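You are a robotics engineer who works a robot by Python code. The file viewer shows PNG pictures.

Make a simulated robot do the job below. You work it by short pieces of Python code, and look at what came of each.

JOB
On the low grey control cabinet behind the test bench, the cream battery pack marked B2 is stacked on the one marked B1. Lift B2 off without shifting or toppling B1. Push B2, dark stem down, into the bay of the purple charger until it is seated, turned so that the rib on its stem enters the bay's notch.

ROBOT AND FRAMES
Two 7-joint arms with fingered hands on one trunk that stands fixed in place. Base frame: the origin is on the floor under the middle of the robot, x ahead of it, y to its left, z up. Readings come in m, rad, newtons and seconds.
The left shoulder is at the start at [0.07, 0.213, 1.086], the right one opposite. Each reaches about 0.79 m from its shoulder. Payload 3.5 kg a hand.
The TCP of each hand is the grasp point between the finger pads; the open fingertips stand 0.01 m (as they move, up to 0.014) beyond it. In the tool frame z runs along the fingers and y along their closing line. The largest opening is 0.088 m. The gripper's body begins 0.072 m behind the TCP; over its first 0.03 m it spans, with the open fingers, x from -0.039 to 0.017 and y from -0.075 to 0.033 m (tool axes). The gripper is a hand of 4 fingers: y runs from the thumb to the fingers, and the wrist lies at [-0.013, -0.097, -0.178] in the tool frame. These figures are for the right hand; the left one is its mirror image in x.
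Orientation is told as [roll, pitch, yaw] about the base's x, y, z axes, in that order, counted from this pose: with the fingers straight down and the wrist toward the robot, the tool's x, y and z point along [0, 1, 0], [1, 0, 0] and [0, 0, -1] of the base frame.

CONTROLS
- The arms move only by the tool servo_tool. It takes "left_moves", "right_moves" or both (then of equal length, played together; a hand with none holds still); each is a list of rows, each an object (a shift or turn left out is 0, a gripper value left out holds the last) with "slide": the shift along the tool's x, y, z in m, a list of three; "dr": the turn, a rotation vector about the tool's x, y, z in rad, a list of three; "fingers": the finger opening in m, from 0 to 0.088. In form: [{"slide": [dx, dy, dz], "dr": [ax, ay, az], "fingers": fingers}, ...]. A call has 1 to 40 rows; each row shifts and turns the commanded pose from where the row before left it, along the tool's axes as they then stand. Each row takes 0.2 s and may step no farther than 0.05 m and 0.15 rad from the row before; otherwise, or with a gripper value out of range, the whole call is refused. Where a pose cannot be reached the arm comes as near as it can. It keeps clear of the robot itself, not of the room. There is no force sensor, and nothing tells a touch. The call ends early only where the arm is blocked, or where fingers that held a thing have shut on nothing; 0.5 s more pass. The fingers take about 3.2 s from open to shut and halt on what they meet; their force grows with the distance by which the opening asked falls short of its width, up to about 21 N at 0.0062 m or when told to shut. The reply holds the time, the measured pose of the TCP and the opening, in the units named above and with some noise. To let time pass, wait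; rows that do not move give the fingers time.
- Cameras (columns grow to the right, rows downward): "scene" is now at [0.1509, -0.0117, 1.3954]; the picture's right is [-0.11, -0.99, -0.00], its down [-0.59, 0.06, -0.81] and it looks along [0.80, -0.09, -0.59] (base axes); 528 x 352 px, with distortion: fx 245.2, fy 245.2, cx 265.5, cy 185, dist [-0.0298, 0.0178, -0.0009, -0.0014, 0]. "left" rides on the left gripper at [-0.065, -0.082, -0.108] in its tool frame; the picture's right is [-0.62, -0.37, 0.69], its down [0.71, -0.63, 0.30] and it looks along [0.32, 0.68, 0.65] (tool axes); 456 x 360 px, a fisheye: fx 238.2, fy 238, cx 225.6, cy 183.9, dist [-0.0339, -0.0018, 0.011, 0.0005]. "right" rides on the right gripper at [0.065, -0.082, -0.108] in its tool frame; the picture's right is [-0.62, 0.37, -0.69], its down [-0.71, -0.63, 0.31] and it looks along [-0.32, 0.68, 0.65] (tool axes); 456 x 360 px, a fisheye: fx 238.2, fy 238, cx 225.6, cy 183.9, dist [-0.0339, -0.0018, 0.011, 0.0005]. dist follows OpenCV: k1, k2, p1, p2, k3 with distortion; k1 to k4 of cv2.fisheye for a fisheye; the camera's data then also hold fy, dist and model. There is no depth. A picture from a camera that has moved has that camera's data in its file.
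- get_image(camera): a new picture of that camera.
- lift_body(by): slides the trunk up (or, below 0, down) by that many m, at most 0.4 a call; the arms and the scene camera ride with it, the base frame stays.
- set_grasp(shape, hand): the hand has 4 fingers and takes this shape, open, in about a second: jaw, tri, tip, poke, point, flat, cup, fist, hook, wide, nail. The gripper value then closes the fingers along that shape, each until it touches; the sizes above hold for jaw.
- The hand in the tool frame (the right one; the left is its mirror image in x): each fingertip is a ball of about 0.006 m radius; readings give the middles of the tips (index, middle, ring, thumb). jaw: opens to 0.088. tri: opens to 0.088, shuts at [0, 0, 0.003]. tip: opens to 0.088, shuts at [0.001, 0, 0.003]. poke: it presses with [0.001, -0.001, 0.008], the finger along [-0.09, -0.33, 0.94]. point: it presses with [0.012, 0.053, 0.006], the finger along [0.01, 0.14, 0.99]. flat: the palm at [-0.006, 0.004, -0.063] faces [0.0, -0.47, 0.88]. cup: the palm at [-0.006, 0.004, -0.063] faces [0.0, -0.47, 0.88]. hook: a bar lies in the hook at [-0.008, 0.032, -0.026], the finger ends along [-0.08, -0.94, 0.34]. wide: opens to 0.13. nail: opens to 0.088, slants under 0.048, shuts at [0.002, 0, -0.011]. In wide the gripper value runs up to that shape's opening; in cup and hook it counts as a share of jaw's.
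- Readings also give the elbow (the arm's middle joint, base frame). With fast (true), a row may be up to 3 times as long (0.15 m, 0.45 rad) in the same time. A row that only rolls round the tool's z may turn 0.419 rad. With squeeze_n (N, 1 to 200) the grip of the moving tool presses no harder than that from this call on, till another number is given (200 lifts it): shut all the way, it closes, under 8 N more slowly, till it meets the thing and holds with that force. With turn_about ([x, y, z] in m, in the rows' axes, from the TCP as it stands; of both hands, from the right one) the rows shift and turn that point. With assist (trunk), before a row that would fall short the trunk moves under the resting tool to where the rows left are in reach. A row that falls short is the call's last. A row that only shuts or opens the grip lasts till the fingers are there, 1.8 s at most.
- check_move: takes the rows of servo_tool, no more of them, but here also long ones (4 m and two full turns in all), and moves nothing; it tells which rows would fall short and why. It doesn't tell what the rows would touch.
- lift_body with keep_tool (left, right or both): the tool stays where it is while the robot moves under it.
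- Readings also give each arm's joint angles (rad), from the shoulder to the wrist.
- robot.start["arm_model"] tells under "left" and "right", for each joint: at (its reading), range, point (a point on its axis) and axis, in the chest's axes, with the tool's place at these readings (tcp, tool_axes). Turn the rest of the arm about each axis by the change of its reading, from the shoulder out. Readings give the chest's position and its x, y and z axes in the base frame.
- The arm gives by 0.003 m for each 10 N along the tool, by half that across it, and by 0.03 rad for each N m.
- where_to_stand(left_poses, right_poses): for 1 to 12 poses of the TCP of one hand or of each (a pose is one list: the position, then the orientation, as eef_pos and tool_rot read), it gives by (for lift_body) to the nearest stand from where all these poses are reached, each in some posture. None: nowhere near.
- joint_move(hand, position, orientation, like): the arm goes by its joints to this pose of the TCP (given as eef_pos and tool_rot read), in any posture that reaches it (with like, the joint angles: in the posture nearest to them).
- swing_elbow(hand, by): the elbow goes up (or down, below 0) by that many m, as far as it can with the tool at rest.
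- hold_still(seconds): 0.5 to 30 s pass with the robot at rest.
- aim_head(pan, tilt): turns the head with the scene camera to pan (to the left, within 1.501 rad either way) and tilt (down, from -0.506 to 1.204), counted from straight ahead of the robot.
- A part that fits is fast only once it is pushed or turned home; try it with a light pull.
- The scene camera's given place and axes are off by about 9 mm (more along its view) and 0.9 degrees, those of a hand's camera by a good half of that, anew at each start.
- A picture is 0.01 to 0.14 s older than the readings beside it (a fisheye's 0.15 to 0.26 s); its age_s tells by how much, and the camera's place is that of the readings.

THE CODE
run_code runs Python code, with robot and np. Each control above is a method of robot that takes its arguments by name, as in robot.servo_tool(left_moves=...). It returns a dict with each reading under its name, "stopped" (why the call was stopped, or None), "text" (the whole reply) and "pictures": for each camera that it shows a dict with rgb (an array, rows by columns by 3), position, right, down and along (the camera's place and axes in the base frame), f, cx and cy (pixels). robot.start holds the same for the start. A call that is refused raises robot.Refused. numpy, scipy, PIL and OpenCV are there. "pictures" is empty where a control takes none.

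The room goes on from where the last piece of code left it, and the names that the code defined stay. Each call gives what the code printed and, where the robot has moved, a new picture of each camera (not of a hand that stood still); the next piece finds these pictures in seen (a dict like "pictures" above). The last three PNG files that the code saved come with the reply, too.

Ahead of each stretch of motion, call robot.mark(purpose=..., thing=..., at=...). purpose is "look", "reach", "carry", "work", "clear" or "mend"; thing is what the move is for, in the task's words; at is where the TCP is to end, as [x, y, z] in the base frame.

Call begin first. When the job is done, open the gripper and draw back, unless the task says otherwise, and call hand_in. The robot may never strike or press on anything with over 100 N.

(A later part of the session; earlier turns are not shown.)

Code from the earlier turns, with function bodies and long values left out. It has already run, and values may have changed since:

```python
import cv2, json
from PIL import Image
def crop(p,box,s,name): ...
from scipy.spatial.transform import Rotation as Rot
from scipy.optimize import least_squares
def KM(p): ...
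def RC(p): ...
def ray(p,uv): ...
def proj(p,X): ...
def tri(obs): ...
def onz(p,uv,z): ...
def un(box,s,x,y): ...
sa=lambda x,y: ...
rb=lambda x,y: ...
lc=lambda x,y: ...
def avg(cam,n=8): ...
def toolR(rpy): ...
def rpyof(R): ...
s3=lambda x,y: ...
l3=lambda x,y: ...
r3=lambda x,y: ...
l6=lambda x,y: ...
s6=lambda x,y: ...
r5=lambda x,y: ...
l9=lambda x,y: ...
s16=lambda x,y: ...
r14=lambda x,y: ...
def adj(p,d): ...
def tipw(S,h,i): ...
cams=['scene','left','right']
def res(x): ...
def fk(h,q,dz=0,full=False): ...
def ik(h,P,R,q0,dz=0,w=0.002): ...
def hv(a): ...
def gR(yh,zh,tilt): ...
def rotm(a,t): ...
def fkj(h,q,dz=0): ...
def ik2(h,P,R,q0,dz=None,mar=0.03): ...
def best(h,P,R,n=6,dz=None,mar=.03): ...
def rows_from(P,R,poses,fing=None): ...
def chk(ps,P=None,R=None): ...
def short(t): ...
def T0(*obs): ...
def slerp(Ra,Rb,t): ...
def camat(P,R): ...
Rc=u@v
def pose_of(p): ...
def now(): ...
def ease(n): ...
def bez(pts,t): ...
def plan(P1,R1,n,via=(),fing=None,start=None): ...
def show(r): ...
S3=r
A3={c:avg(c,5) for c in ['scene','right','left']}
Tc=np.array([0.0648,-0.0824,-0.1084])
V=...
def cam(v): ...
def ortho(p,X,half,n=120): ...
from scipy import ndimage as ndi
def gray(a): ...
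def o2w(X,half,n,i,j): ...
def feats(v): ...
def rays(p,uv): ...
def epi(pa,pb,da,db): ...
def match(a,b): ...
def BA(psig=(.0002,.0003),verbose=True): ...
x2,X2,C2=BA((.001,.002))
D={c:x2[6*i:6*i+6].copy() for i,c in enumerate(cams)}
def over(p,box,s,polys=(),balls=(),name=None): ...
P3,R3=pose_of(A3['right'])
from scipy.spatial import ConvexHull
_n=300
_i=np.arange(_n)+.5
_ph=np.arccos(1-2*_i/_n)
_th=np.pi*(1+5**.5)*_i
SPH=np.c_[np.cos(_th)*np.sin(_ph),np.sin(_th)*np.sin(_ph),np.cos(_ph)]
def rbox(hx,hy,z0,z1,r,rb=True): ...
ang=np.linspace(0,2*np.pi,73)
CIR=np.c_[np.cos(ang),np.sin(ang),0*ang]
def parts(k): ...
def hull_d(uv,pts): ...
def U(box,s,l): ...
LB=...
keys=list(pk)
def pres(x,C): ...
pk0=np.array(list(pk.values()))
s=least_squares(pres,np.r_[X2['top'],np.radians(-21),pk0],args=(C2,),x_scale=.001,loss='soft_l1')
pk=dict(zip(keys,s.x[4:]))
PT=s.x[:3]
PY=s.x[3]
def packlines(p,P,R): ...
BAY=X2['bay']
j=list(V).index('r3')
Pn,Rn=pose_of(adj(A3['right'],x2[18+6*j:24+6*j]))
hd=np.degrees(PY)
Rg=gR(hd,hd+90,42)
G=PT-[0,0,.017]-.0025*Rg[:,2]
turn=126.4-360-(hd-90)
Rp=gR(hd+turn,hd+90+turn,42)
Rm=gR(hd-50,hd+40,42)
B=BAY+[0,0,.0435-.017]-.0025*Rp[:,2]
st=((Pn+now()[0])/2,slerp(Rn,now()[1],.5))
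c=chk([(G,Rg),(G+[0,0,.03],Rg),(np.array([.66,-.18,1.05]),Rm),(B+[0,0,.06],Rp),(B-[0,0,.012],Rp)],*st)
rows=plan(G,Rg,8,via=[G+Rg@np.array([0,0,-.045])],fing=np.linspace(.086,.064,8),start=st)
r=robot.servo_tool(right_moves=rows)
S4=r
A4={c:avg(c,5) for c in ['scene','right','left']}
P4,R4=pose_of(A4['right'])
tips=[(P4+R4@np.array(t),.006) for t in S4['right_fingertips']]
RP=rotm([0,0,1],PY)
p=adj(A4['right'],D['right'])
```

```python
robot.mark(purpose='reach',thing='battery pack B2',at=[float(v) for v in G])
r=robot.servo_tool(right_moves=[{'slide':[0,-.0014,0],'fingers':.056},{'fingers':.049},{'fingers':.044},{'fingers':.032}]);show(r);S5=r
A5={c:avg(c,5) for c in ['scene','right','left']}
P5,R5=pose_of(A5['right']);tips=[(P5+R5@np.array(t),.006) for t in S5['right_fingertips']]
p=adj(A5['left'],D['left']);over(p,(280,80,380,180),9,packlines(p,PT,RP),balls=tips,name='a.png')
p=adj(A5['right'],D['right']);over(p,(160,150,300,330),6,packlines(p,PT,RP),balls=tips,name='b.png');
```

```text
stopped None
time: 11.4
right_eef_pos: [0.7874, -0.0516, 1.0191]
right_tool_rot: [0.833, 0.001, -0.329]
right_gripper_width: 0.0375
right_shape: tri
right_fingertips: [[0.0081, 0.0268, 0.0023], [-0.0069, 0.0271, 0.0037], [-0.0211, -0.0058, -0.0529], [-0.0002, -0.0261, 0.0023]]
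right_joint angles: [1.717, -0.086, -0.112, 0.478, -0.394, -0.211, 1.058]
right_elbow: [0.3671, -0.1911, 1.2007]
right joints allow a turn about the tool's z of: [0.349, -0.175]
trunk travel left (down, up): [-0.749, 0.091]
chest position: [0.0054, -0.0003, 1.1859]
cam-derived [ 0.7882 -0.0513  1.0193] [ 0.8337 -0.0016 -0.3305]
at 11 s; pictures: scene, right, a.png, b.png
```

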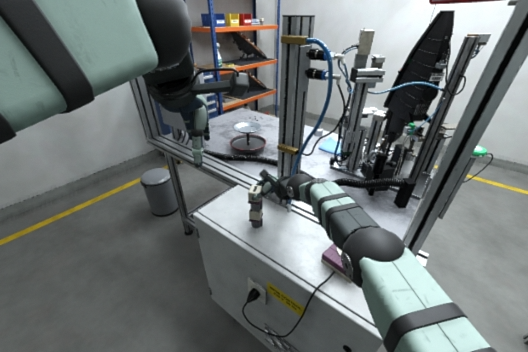

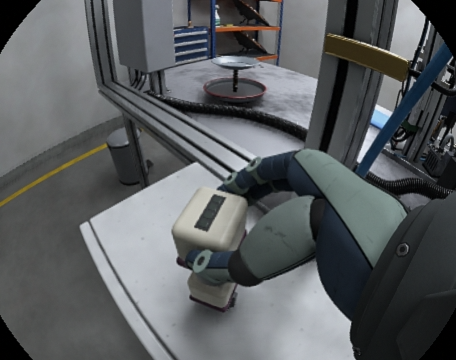

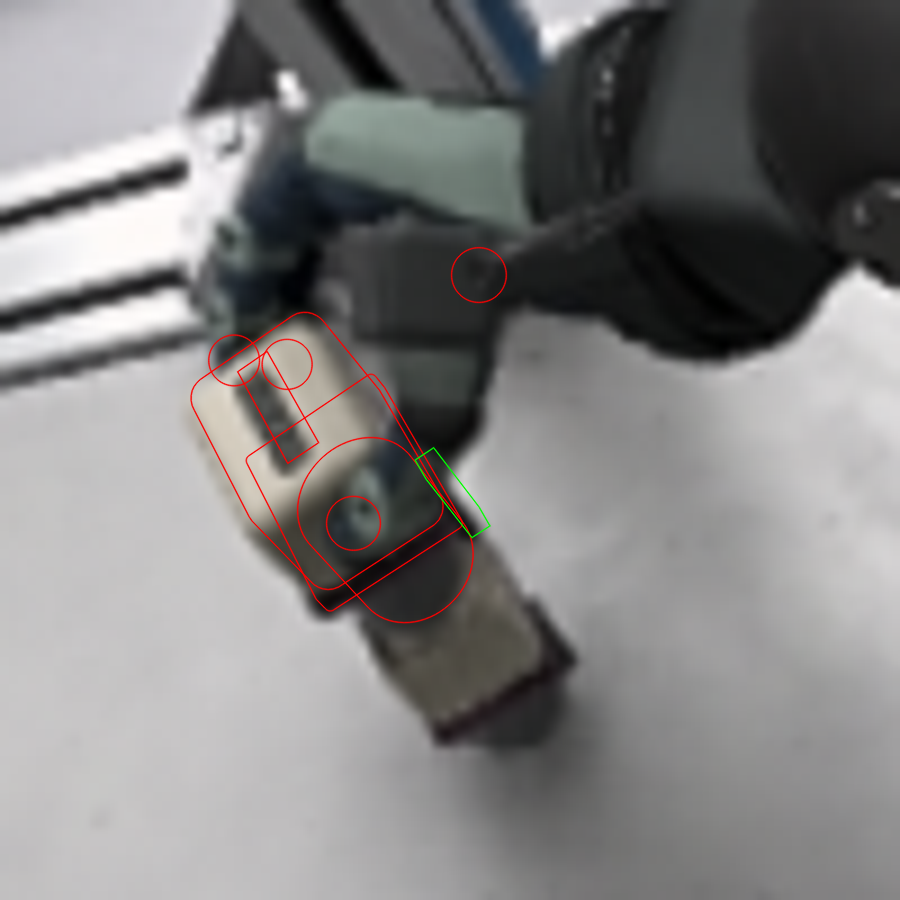

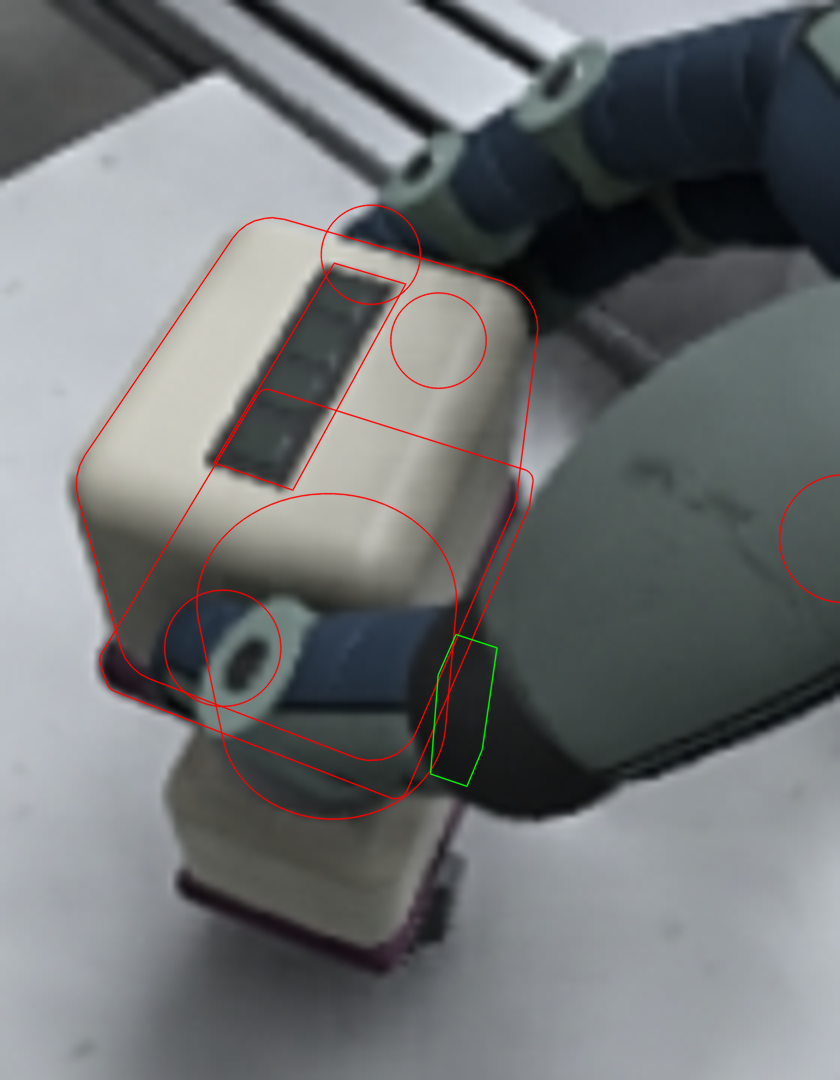

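```python
CMD=[np.array([0.7874,-0.0513,1.0196]),toolR([0.834,-0.001,-0.3297])]
def go(P1,R1,n,via=(),fing=None,**kw):
    rows=plan(P1,R1,n,via,fing,start=tuple(CMD));c=robot.check_move(right_moves=rows)['text']
    assert 'every row' in c,c
    r=robot.servo_tool(right_moves=rows,**kw);CMD[:]=[np.array(P1),R1];show(r);print('cmd',P1,rpyof(R1));return r
L=CMD[0]+[0,0,.028]
robot.mark(purpose='carry',thing='battery pack B2',at=[float(v) for v in L])
S6=go(L,CMD[1],5,fing=.022)
A6={c:avg(c,5) for c in ['scene','right','left']}
p=adj(A6['left'],D['left']);over(p,(280,80,380,180),9,packlines(p,PT+[0,0,.028],RP),name='a.png')
p=adj(A6['right'],D['right']);over(p,(160,150,300,330),6,packlines(p,PT+[0,0,.028],RP),name='b.png');
p=adj(A6['scene'],D['scene']);over(p,(230,160,290,235),12,packlines(p,PT+[0,0,.028],RP),name='c.png');
```

```text
stopped None
time: 13.1
right_eef_pos: [0.7857, -0.0495, 1.0464]
right_tool_rot: [0.833, -0.001, -0.329]
right_gripper_width: 0.0371
right_shape: tri
right_fingertips: [[0.0064, 0.0271, 0.0035], [-0.0069, 0.0271, 0.0037], [-0.0213, -0.0042, -0.0545], [-0.0002, -0.0261, 0.0023]]
right_joint angles: [1.798, -0.093, -0.113, 0.541, -0.401, -0.223, 1.07]
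right_elbow: [0.3663, -0.189, 1.2242]
right joints allow a turn about the tool's z of: [0.349, -0.349]
trunk travel left (down, up): [-0.749, 0.091]
chest position: [0.0057, -0.0002, 1.1859]
cam-derived [ 0.7857 -0.0493  1.0474] [ 0.8337 -0.0017 -0.3299]
cmd [ 0.7874 -0.0513  1.0476] [ 0.834  -0.001  -0.3297]
at 13 s; pictures: scene, right, a.png, b.png, c.png
```

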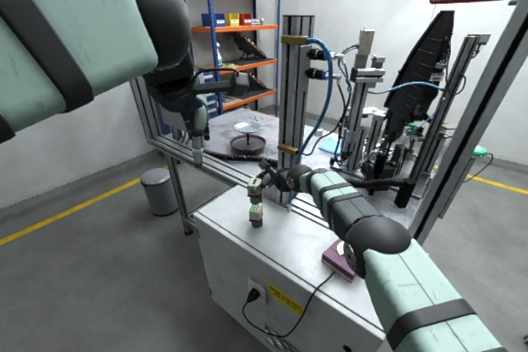

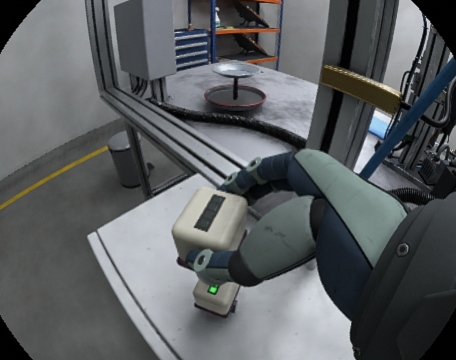

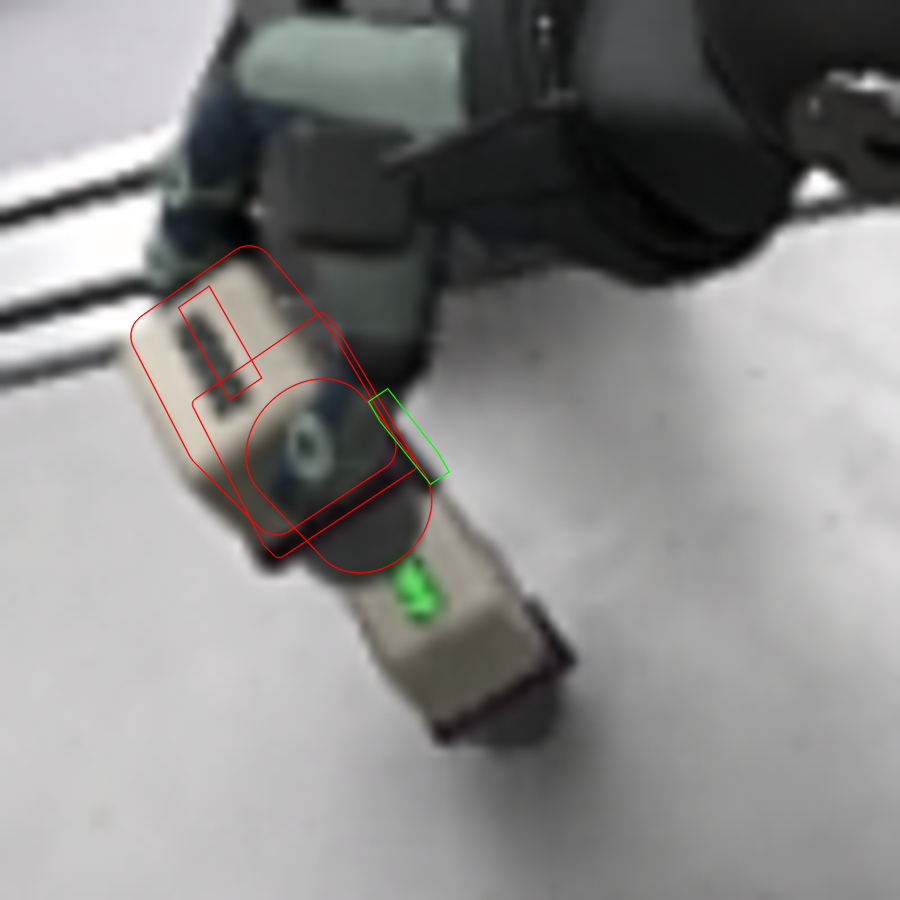

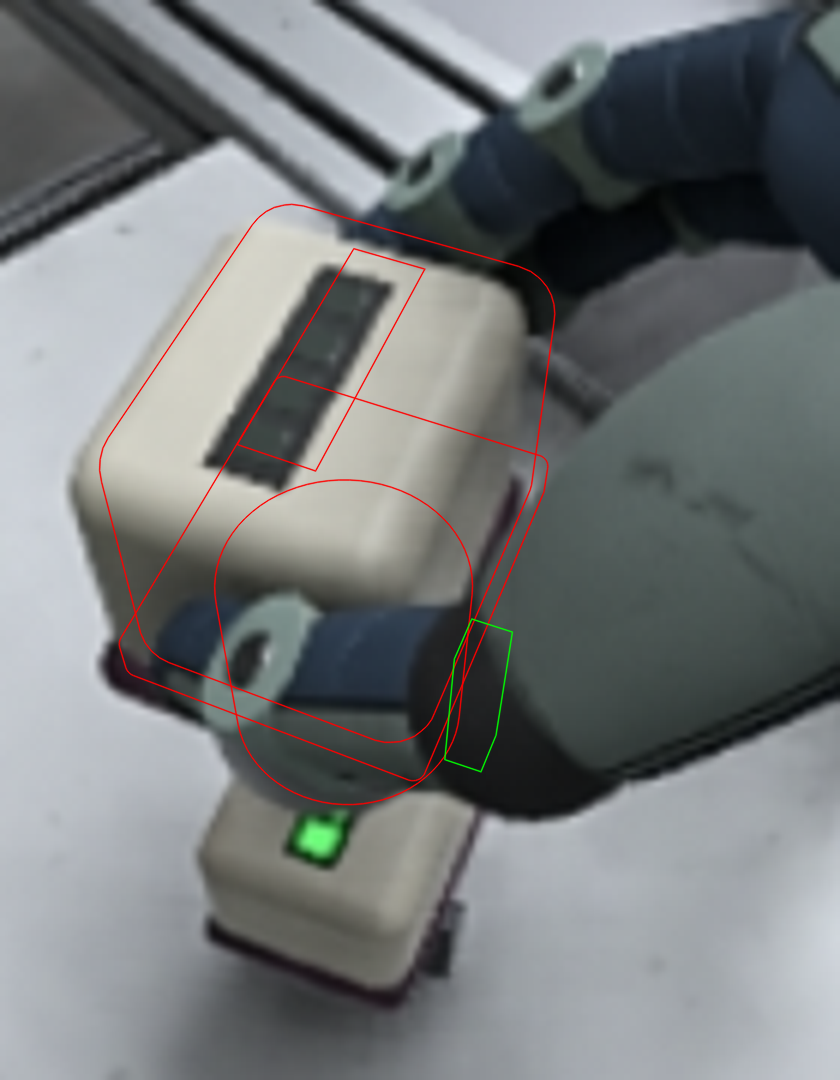

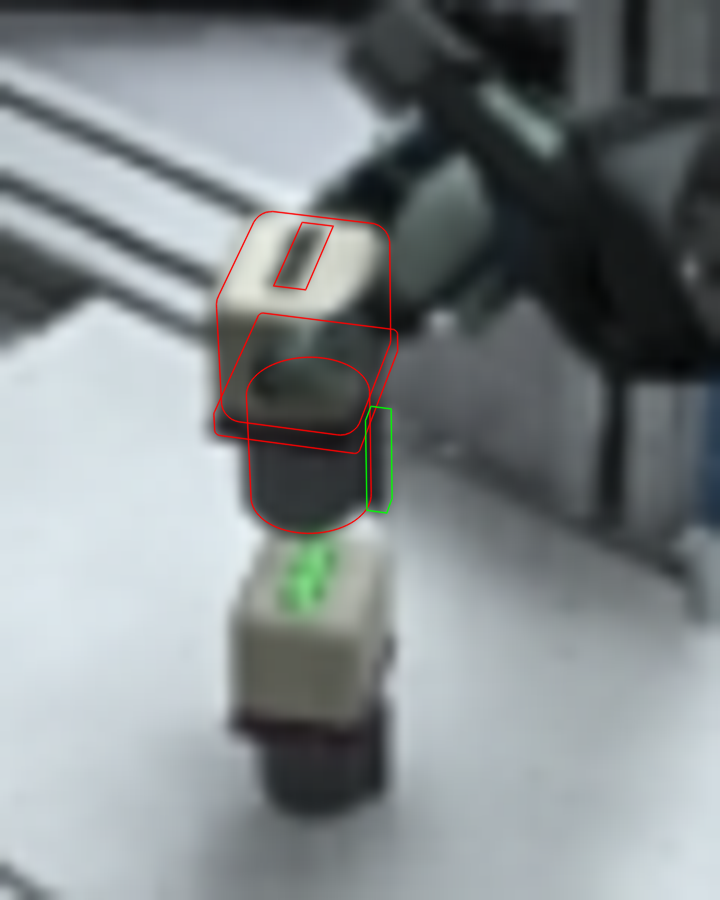

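```python
def handcam(p):  # the calibrated right camera, in the tool frame
    q=dict(p);q['position']=Tc.copy();q['right'],q['down'],q['along']=Rc.T;return adj(q,D['right'])
def edge_pts(p,a,b,n=12,w=3,chan=None):
    g=p['rgb'].astype(float);a=np.array(a);b=np.array(b);t=(b-a)/np.linalg.norm(b-a);nn=np.array([-t[1],t[0]]);o=[]
    s=np.linspace(-w,w,int(20*w)+1)
    for c in np.linspace(a,b,n):
        q=c+s[:,None]*nn;v=np.array([ndi.map_coordinates(g[...,k],q[:,::-1].T,order=3) for k in range(3)])
        d=np.linalg.norm(np.gradient(v,axis=1),axis=0);o.append(q[d.argmax()])
    return np.array(o)
u6=lambda x,y:un((160,150),6,x,y)
SEG={'lab':[((312,283),(215,445)),((328,266),(385,281)),((386,305),(294,475)),((212,467),(275,488))],
     'head':[((95,425),(212,258)),((73,505),(112,628)),((365,243),(480,277)),((526,345),(524,385))],
     'fl':[((118,694),(185,717))]}
def fit_inhand(p,x0,seg=SEG,w=2):
    hc=handcam(p);E={n:np.vstack([edge_pts(p,u6(*a),u6(*b),w=w) for a,b in l]) for n,l in seg.items()};pt=parts(pk)
    def f(x):
        R=x0[1]@Rot.from_rotvec(x[3:]).as_matrix();P=x0[0]+x0[1]@x[:3]
        return np.r_[np.concatenate([hull_d(proj(hc,pt[n]@R.T+P),u) for n,u in E.items()])/.5,x[:3]/.002,x[3:]/.05]
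    s=least_squares(f,np.zeros(6),x_scale=.001,loss='soft_l1');x=s.x
    print('delta',x,'rms px',s.fun[:-6].std()*.5,'sd',np.sqrt(np.diag(np.linalg.inv(s.jac.T@s.jac))))
    return x0[0]+x0[1]@x[:3],x0[1]@Rot.from_rotvec(x[3:]).as_matrix()
IH0=(R4.T@(PT-P4),R4.T@RP)
SEG4={'lab':[((316,288),(220,452)),((333,274),(390,288)),((390,310),(300,480)),((216,475),(280,497))],'head':[((97,432),(214,264)),((77,520),(112,635)),((465,276),(490,284)),((528,352),(524,390))],'fl':[((104,680),(112,690))]}
IH4=fit_inhand(A4['right'],IH0,{k:SEG4[k] for k in ['lab','head']})
IH5=fit_inhand(A5['right'],IH0);IH6b=fit_inhand(A6['right'],IH0,{k:SEG[k] for k in ['lab','head']});IH6=fit_inhand(A6['right'],IH0)
P6,R6=pose_of(A6['right'])
for c,box,s,n in [('left',(280,80,380,180),9,'a.png'),('right',(160,150,300,330),6,'b.png'),('scene',(230,160,290,235),12,'c.png')]:
    p=adj(A6[c],D[c]);over(p,box,s,packlines(p,P6+R6@IH6[0],R6@IH6[1]),name=n)
RB=rotm([0,0,1],np.radians(126.4+90))
def handfor(h,IH):  # stem's end h above the ring's top
    R=RB@IH[1].T;return BAY+[0,0,h+pk['H']]-R@IH[0],R
PA,RA=handfor(.016,IH6);print(PA,rpyof(RA))
for via in [(.70,-.15,1.06),(.68,-.2,1.06),(.64,-.24,1.06)]:
    rows=plan(PA,RA,24,via=[via],start=(P6,R6))+plan(PA-[0,0,.06],RA,6,start=(PA,RA));print(robot.check_move(right_moves=rows)['text'])
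```

```text
delta [-0.0003  0.0004 -0.0013  0.0412 -0.0267  0.0027] rms px 0.42369171364890473 sd [0.0004 0.0002 0.0005 0.0117 0.0094 0.0082]
delta [-0.0003  0.0008  0.0002  0.0132 -0.005   0.0198] rms px 0.41184655470298936 sd [0.0002 0.0001 0.0003 0.0072 0.0038 0.0062]
delta [-0.0003  0.0008  0.      0.011  -0.0209 -0.0017] rms px 0.45615914442998473 sd [0.0003 0.0002 0.0004 0.0101 0.0077 0.0085]
delta [-0.0007  0.0006  0.0005  0.0013 -0.0113  0.007 ] rms px 0.44210037811563313 sd [0.0002 0.0001 0.0003 0.007  0.0037 0.0059]
[ 0.6007 -0.3062  1.0029] [ 0.8349  0.0096 -2.5179]
every row is in reach
right fingertips at the last pose, as now bent (base frame): [[0.582, -0.329, 0.946], [0.577, -0.321, 0.935], [0.571, -0.261, 0.964], [0.622, -0.293, 0.942]]
every row is in reach
right fingertips at the last pose, as now bent (base frame): [[0.582, -0.329, 0.946], [0.577, -0.321, 0.935], [0.571, -0.261, 0.964], [0.622, -0.293, 0.942]]
every row is in reach
right fingertips at the last pose, as now bent (base frame): [[0.582, -0.329, 0.946], [0.577, -0.321, 0.935], [0.571, -0.261, 0.964], [0.622, -0.293, 0.942]]
at 13 s; pictures: scene, a.png, b.png, c.png
```

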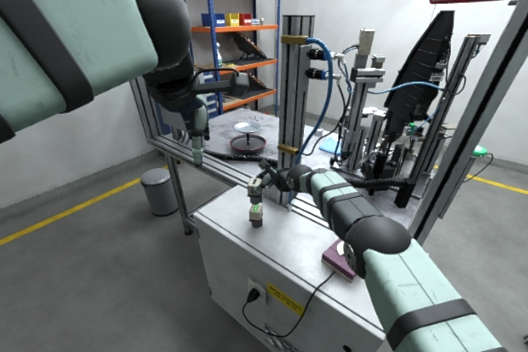

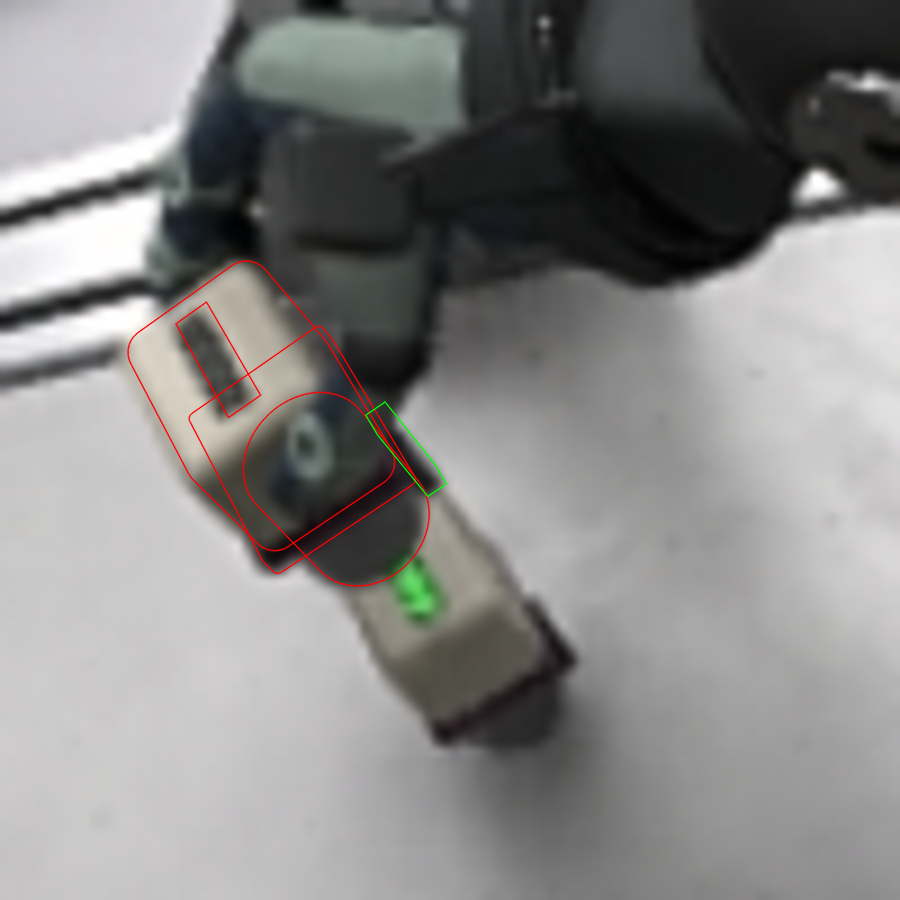

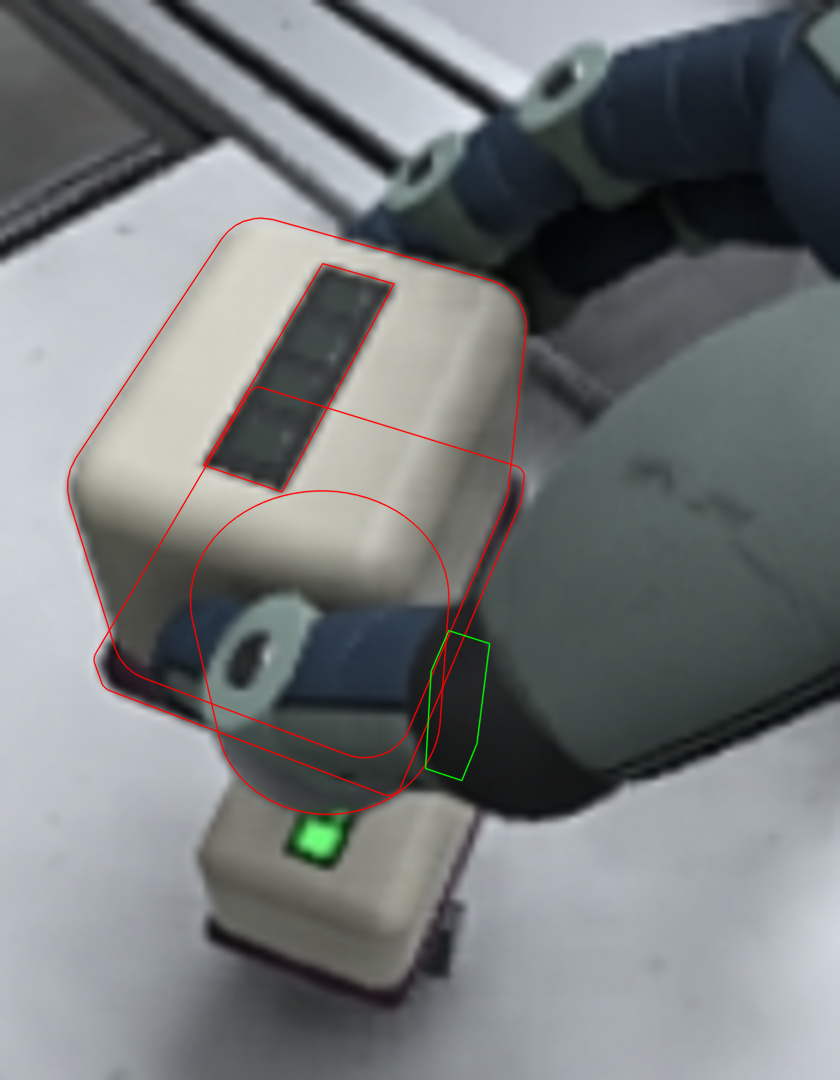

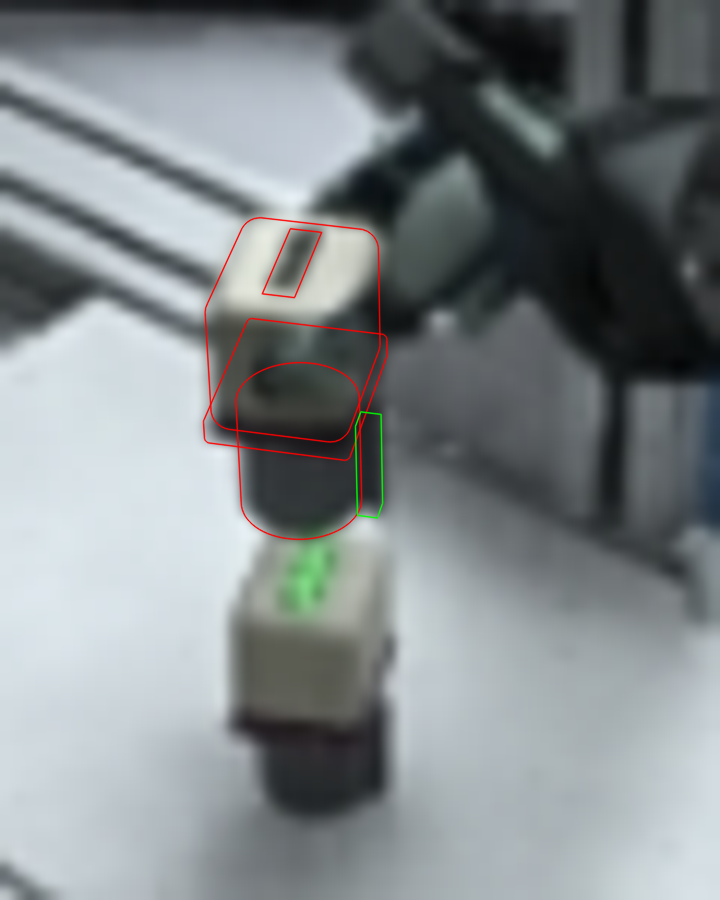

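```python
PA,RA=handfor(.018,IH6)
CMD[0]=np.array([0.7863,-0.0503,1.0473])
robot.mark(purpose='carry',thing='battery pack B2',at=[float(v) for v in PA])
S7=go(PA,RA,21,via=[(.68,-.19,1.06)])
A7={c:avg(c,5) for c in ['scene','right','left']}
P7,R7=pose_of(A7['right'])
def ringlines(c=None,a0=126.4):
    c=BAY if c is None else c
    a=np.radians(np.linspace(a0+15.3,a0+344.7,60));u=np.c_[np.cos(a),np.sin(a),0*a]
    return [(np.r_[u*.0185,u[::-1]*.037,u[:1]*.0185]+c,(0,120,255))]
for c,box,s,n in [('left',(356,50,456,170),8,'a.png'),('right',(130,160,320,350),6,'b.png'),('scene',(300,190,400,290),9,'c.png')]:
    p=adj(A7[c],D[c]);over(p,box,s,packlines(p,P7+R7@IH6[0],R7@IH6[1])+ringlines(),name=n)
```

```text
stopped None
time: 18.4
right_eef_pos: [0.5981, -0.3063, 1.0049]
right_tool_rot: [0.835, 0.012, -2.509]
right_gripper_width: 0.0368
right_shape: tri
right_fingertips: [[0.008, 0.0275, 0.0031], [-0.0083, 0.0265, 0.0034], [-0.0213, -0.0042, -0.0545], [0.0009, -0.0262, 0.003]]
right_joint angles: [1.658, -0.398, -0.426, 0.674, 1.326, -1.127, 1.861]
right_elbow: [0.3481, -0.1091, 1.1834]
right joints allow a turn about the tool's z of: [0.873, -0.698]
trunk travel left (down, up): [-0.749, 0.091]
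chest position: [0.0053, -0.0001, 1.1862]
cam-derived [ 0.5986 -0.3073  1.0056] [ 0.8361  0.014  -2.5095]
cmd [ 0.6007 -0.3062  1.0049] [ 0.8349  0.0096 -2.5179]
at 18 s; pictures: scene, right, a.png, b.png, c.png
```

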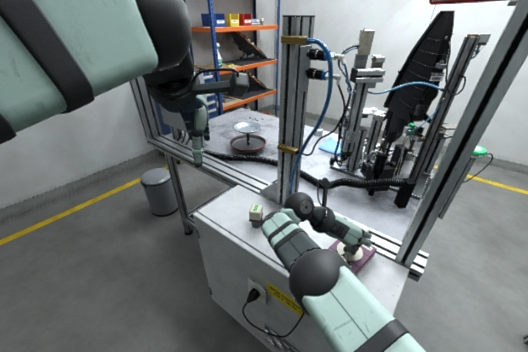

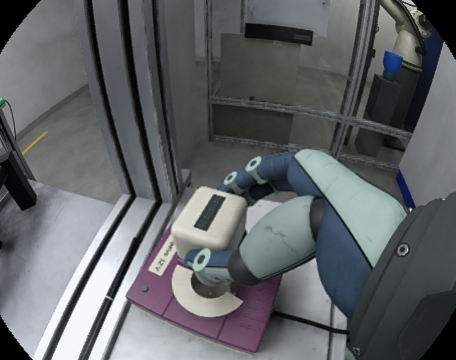

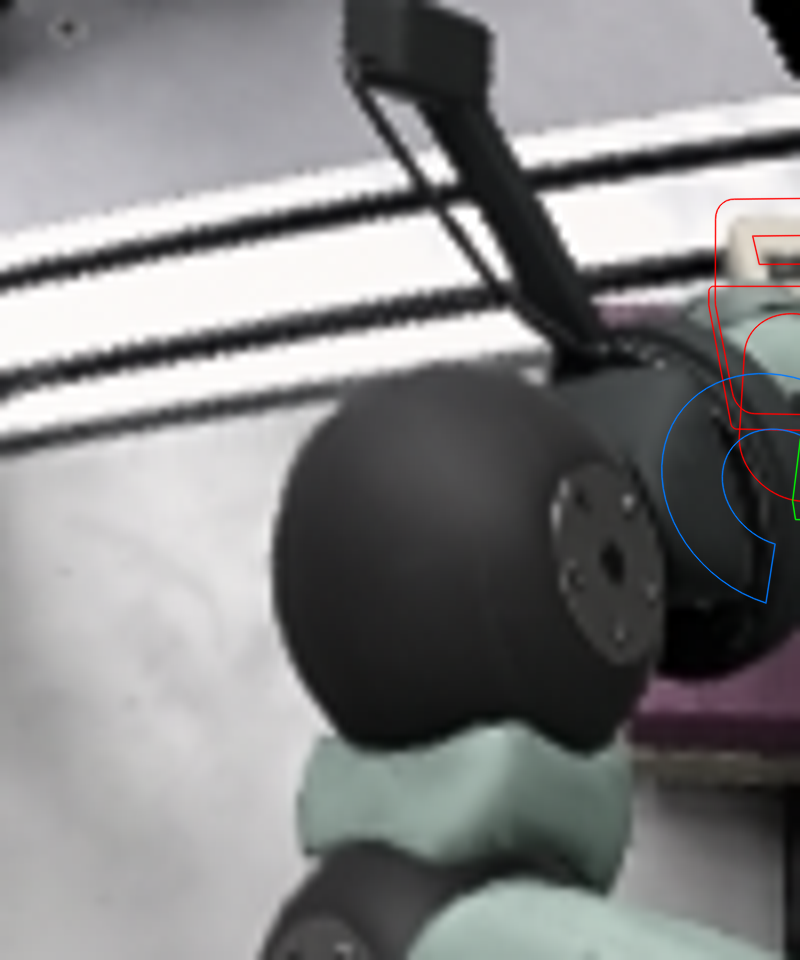

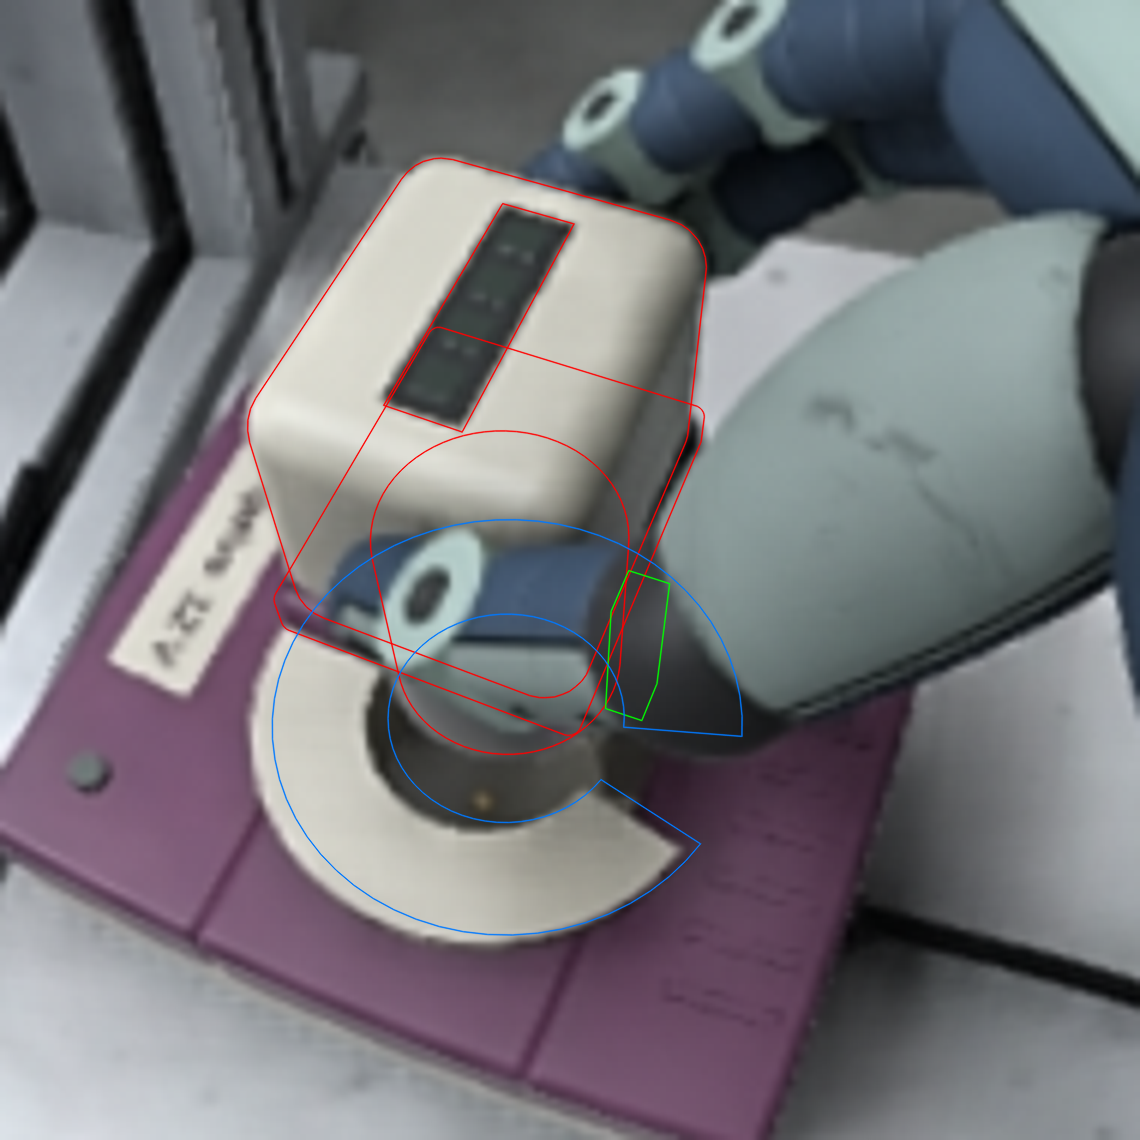

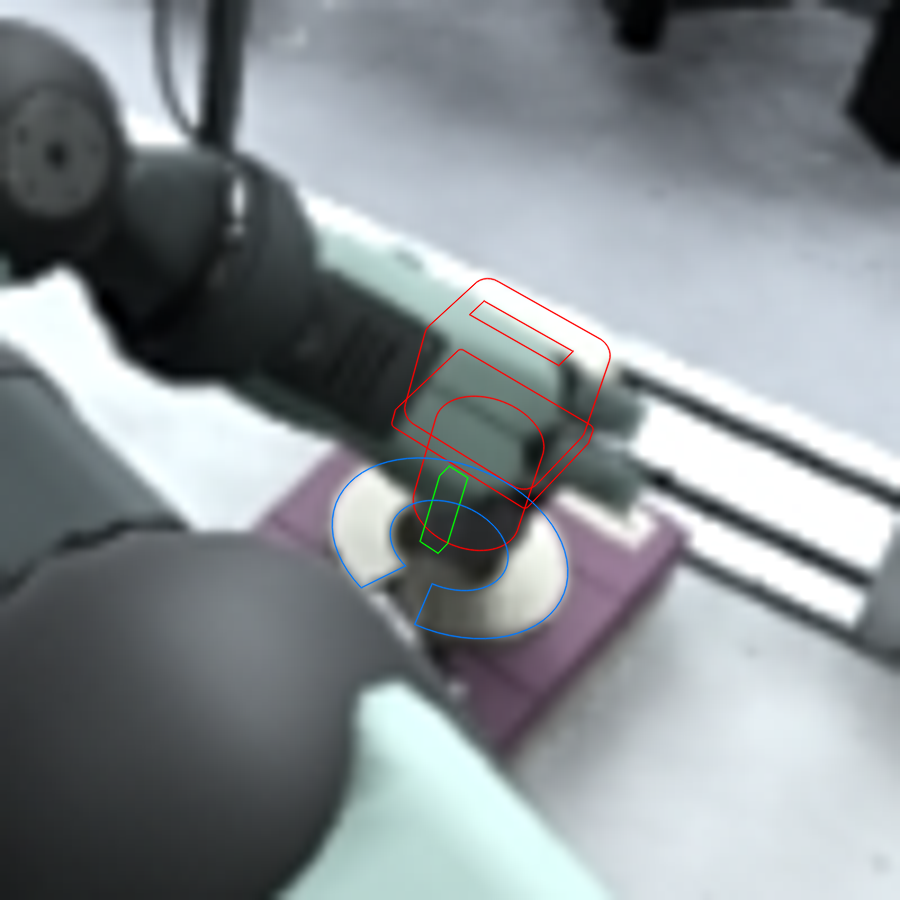

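```python
def circ_edges(p,c,r,angs,w=2.5):
    g=gray(p['rgb']).astype(float);o=[];s=np.linspace(-w,w,int(20*w)+1)
    for a in np.radians(angs):
        u=np.array([np.cos(a),np.sin(a),0]);t=np.array([-u[1],u[0],0]);q=proj(p,[c+r*u,c+r*u+.0002*t]);d=q[1]-q[0];d/=np.linalg.norm(d)
        pts=q[0]+s[:,None]*[-d[1],d[0]];v=ndi.map_coordinates(g,pts[:,::-1].T,order=3);o.append(pts[np.abs(np.gradient(v)).argmax()])
    return np.array(o)
def onzs(p,uv,z):
    d=rays(p,uv)@RC(p).T;return p['position']+d*((z-p['position'][2])/d[:,2])[:,None]
def cfit(X):
    s=least_squares(lambda x:np.linalg.norm(X[:,:2]-x[:2],axis=1)-x[2],np.r_[X[:,:2].mean(0),.02],loss='soft_l1',f_scale=.0002);return s.x,s.fun.std()
for v in ['r0','r1','r2']:
    for r_ in (.0185,.037): print(v,cfit(onzs(C2[v],circ_edges(C2[v],BAY,r_,np.arange(150,462,6),1.5),BAY[2])))
p7=adj(A7['right'],D['right']);u7=lambda x,y:un((130,160),6,x,y)
c0=onz(p7,u7(485,722),BAY[2]);print(c0)
for z in (BAY[2]-.003,BAY[2],BAY[2]+.003):
    print('z',z)
    for r_,an in((.0185,np.arange(-70,60,4)),(.037,np.arange(-80,105,4))): print(cfit(onzs(p7,circ_edges(p7,c0,r_,an),z)))
# charger landmarks: world places from r2, then the camera's place from them
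b10=lambda x,y:un((170,275),10,x,y);zt=X2['lab'][2]
LM=[(onz(C2['r2'],b10(786,138),zt+.0015),u7(88,772)),(onz(C2['r2'],b10(801,256),zt),u7(186,698)),(onz(C2['r2'],b10(872,217),zt),u7(107,660)),(onz(C2['r2'],b10(367,477),BAY[2]),u7(684,850))]
Ei=circ_edges(p7,c0,.0185,np.arange(-70,60,4));Eo=circ_edges(p7,c0,.037,np.arange(-80,105,4))
cr=cfit(onzs(C2['r2'],circ_edges(C2['r2'],BAY,.037,np.arange(150,462,6),1.5),BAY[2]))[0];ci_=cfit(onzs(C2['r2'],circ_edges(C2['r2'],BAY,.0185,np.arange(150,462,6),1.5),BAY[2]))[0]
BC=np.r_[(cr[:2]+ci_[:2])/2,BAY[2]]
def f(x):
    c=BC+x[:3];R=rotm([0,0,1],x[3]);r=[(proj(p7,R@(X-BC)+c)[0]-u)/.5 for X,u in LM]
    for E,rr in((Ei,ci_[2]-x[4]),(Eo,cr[2]+x[4])): r.append((np.linalg.norm(onzs(p7,E,c[2])-c,axis=1)-rr)/.0005)
    return np.concatenate(r)
s=least_squares(f,np.zeros(5),x_scale=.001,loss='soft_l1');print('shift',s.x,s.fun[:8]);B7=BC+s.x[:3]
IH7=fit_inhand(A7['right'],IH0,{k:SEG[k] for k in ['lab','head']})
for IH in (IH0,IH6,IH7):
    Rw=R7@IH[1];Pw=P7+R7@IH[0];e=Pw-Rw[:,2]*pk['H'];print('bay - stem end',B7-e,'axis',Rw[:,2],'rib',np.degrees(np.arctan2(-Rw[1,1],-Rw[0,1])))
q=dict(p7);q['rgb']=np.clip((p7['rgb'].astype(float)-30)*2.6,0,255).astype(np.uint8)
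over(q,(180,255,250,310),14,name='a.png');over(q,(180,255,250,310),14,packlines(q,P7+R7@IH6[0],R7@IH6[1])+ringlines(B7),name='b.png')
q=adj(A7['scene'],D['scene']);q['rgb']=(255*(q['rgb']/255.)**.55).astype(np.uint8);over(q,(330,228,375,268),20,name='c.png');
```

```text
r0 (array([ 0.6035, -0.3073,  0.0184]), np.float64(0.0003435720021110117))
r0 (array([ 0.6036, -0.307 ,  0.0371]), np.float64(0.00041626458627848297))
r1 (array([ 0.6038, -0.3071,  0.0181]), np.float64(0.0003816704060458626))
r1 (array([ 0.6041, -0.3068,  0.0371]), np.float64(0.0003491174847471617))
r2 (array([ 0.604 , -0.3069,  0.0186]), np.float64(0.00024681471810964926))
r2 (array([ 0.6042, -0.3069,  0.0369]), np.float64(0.0002552293428294098))
[ 0.607  -0.3079  0.9239]
z 0.9209218762531152
(array([ 0.6059, -0.3092,  0.0196]), np.float64(0.0006274235399426546))
(array([ 0.6066, -0.3092,  0.0375]), np.float64(0.0005686648663907692))
z 0.9239218762531152
(array([ 0.6064, -0.308 ,  0.0193]), np.float64(0.0006185483731268148))
(array([ 0.6071, -0.308 ,  0.037 ]), np.float64(0.0005606331651841025))
z 0.9269218762531152
(array([ 0.6069, -0.3068,  0.0191]), np.float64(0.0006096730184589779))
(array([ 0.6076, -0.3068,  0.0365]), np.float64(0.0005526011035926259))
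shift [ 0.0032 -0.0004  0.0019 -0.0037 -0.0001] [-0.1387 -0.9054 -1.3217 -0.4471 -0.6785  1.4104 -0.7142 -0.2502]
delta [-0.0007  0.0007  0.0008  0.0048  0.001  -0.0072] rms px 0.4062991529250036 sd [0.0004 0.0002 0.0005 0.0096 0.0077 0.0082]
bay - stem end [ 0.0058  0.0004 -0.0163] axis [-0.0126 -0.0094  0.9999] rib 126.47861738858089
bay - stem end [ 0.0056  0.0011 -0.0168] axis [-0.0043 -0.0016  1.    ] rib 126.87892174595262
bay - stem end [ 0.0046  0.0008 -0.0171] axis [-0.0163 -0.0062  0.9998] rib 126.06208297973843
at 18 s; pictures: a.png, b.png, c.png
```

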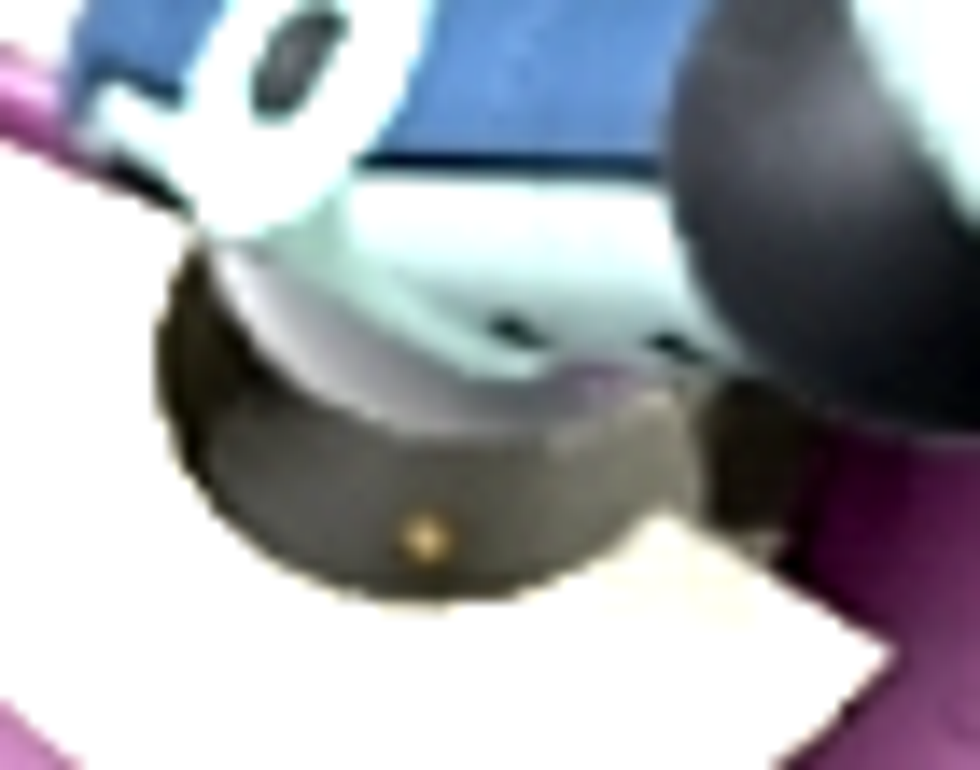

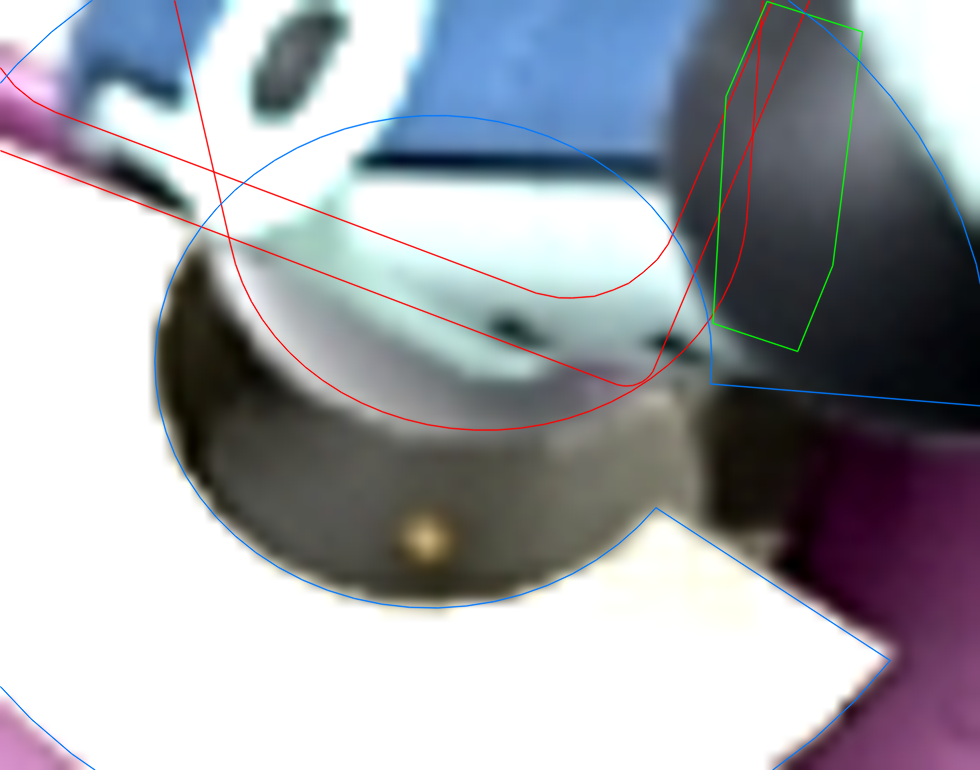

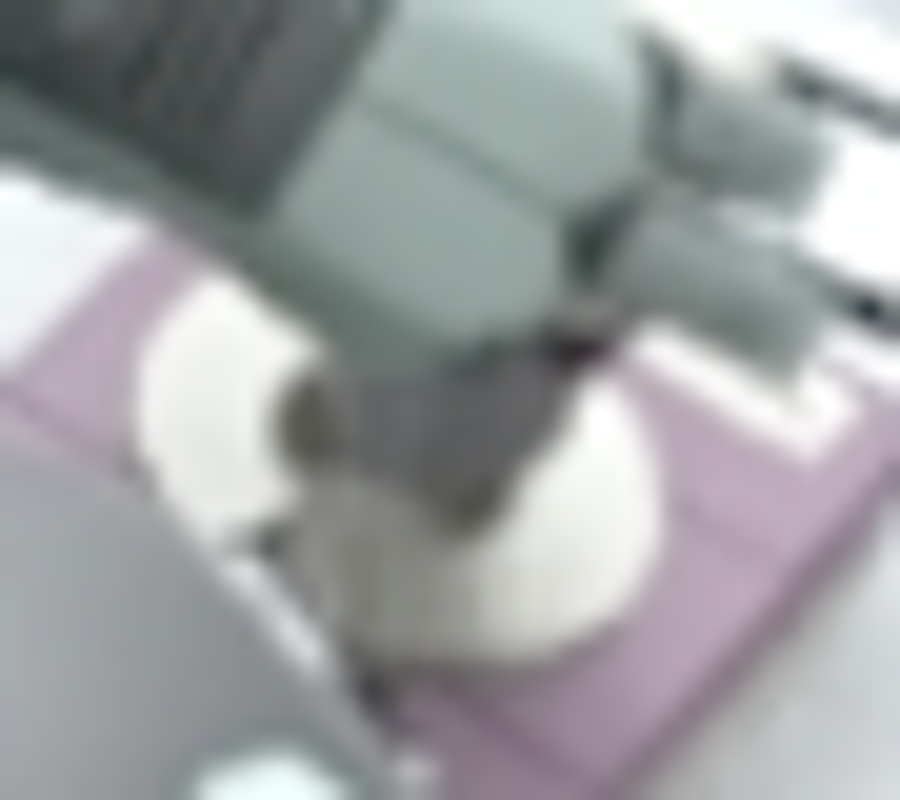

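```python
CMD[:]=[P7.copy(),R7.copy()]
T=P7+[.0048,.0007,-.013]
print(robot.check_move(right_moves=plan(T,R7,3,start=(P7,R7))+plan(T-[0,0,.05],R7,8,start=(T,R7)))['text'])
robot.mark(purpose='carry',thing='battery pack B2',at=[float(v) for v in T])
S8=go(T,R7,4,via=[P7+[.0048,.0007,-.005]])
A8={c:avg(c,5) for c in ['scene','right']}
def measure(A,IH,guess):
    P,R=pose_of(A['right']);p=adj(A['right'],D['right']);c=guess.copy()
    for it in range(3):
        Eo=circ_edges(p,c,.037,np.arange(-50,100,4),3 if it==0 else 1.5)
        s=least_squares(lambda x:np.r_[(np.linalg.norm(onzs(p,Eo,x[2])-x,axis=1)-cr[2])/.0005,(x[2]-guess[2])/.0007],c,loss='soft_l1',x_scale=.001);c=s.x
    Rw=R@IH[1];Pw=P+R@IH[0];e=Pw-Rw[:,2]*pk['H'];print('ring',c,'bay - stem end',c-e,'axis',Rw[:,2],'rib',np.degrees(np.arctan2(-Rw[1,1],-Rw[0,1])))
    over(p,(130,160,320,350),6,packlines(p,Pw,Rw)+ringlines(c),name='a.png')
    q=dict(p);q['rgb']=(255*(q['rgb']/255.)**.7).astype(np.uint8);over(q,(165,240,260,320),11,name='b.png')
    q=adj(A['scene'],D['scene']);q['rgb']=(255*(q['rgb']/255.)**.6).astype(np.uint8);over(q,(320,222,385,280),14,name='c.png')
    return c,e
B8,e8=measure(A8,IH7,B7)
```

```text
every row is in reach
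right fingertips at the last pose, as now bent (base frame): [[0.587, -0.328, 0.945], [0.58, -0.319, 0.933], [0.575, -0.26, 0.963], [0.627, -0.293, 0.941]]
stopped None
time: 19.8
right_eef_pos: [0.6043, -0.3062, 0.9913]
right_tool_rot: [0.835, 0.01, -2.516]
right_gripper_width: 0.0368
right_shape: tri
right_fingertips: [[0.008, 0.0275, 0.0031], [-0.0083, 0.0265, 0.0034], [-0.0213, -0.0042, -0.0545], [0.0009, -0.0262, 0.003]]
right_joint angles: [1.592, -0.407, -0.552, 0.627, 1.232, -1.23, 1.934]
right_elbow: [0.3486, -0.1103, 1.1653]
right joints allow a turn about the tool's z of: [1.047, -1.047]
trunk travel left (down, up): [-0.749, 0.091]
chest position: [0.0055, -0.0001, 1.1862]
cam-derived [ 0.6031 -0.3059  0.9924] [ 0.8329  0.0112 -2.5188]
cmd [ 0.6034 -0.3066  0.9926] [ 0.8361  0.014  -2.5095]
ring [ 0.6074 -0.3057  0.9258] bay - stem end [ 0.0004  0.001  -0.004 ] axis [-0.0121 -0.007   0.9999] rib 125.52943786953868
at 20 s; pictures: scene, right, a.png, b.png, c.png
```

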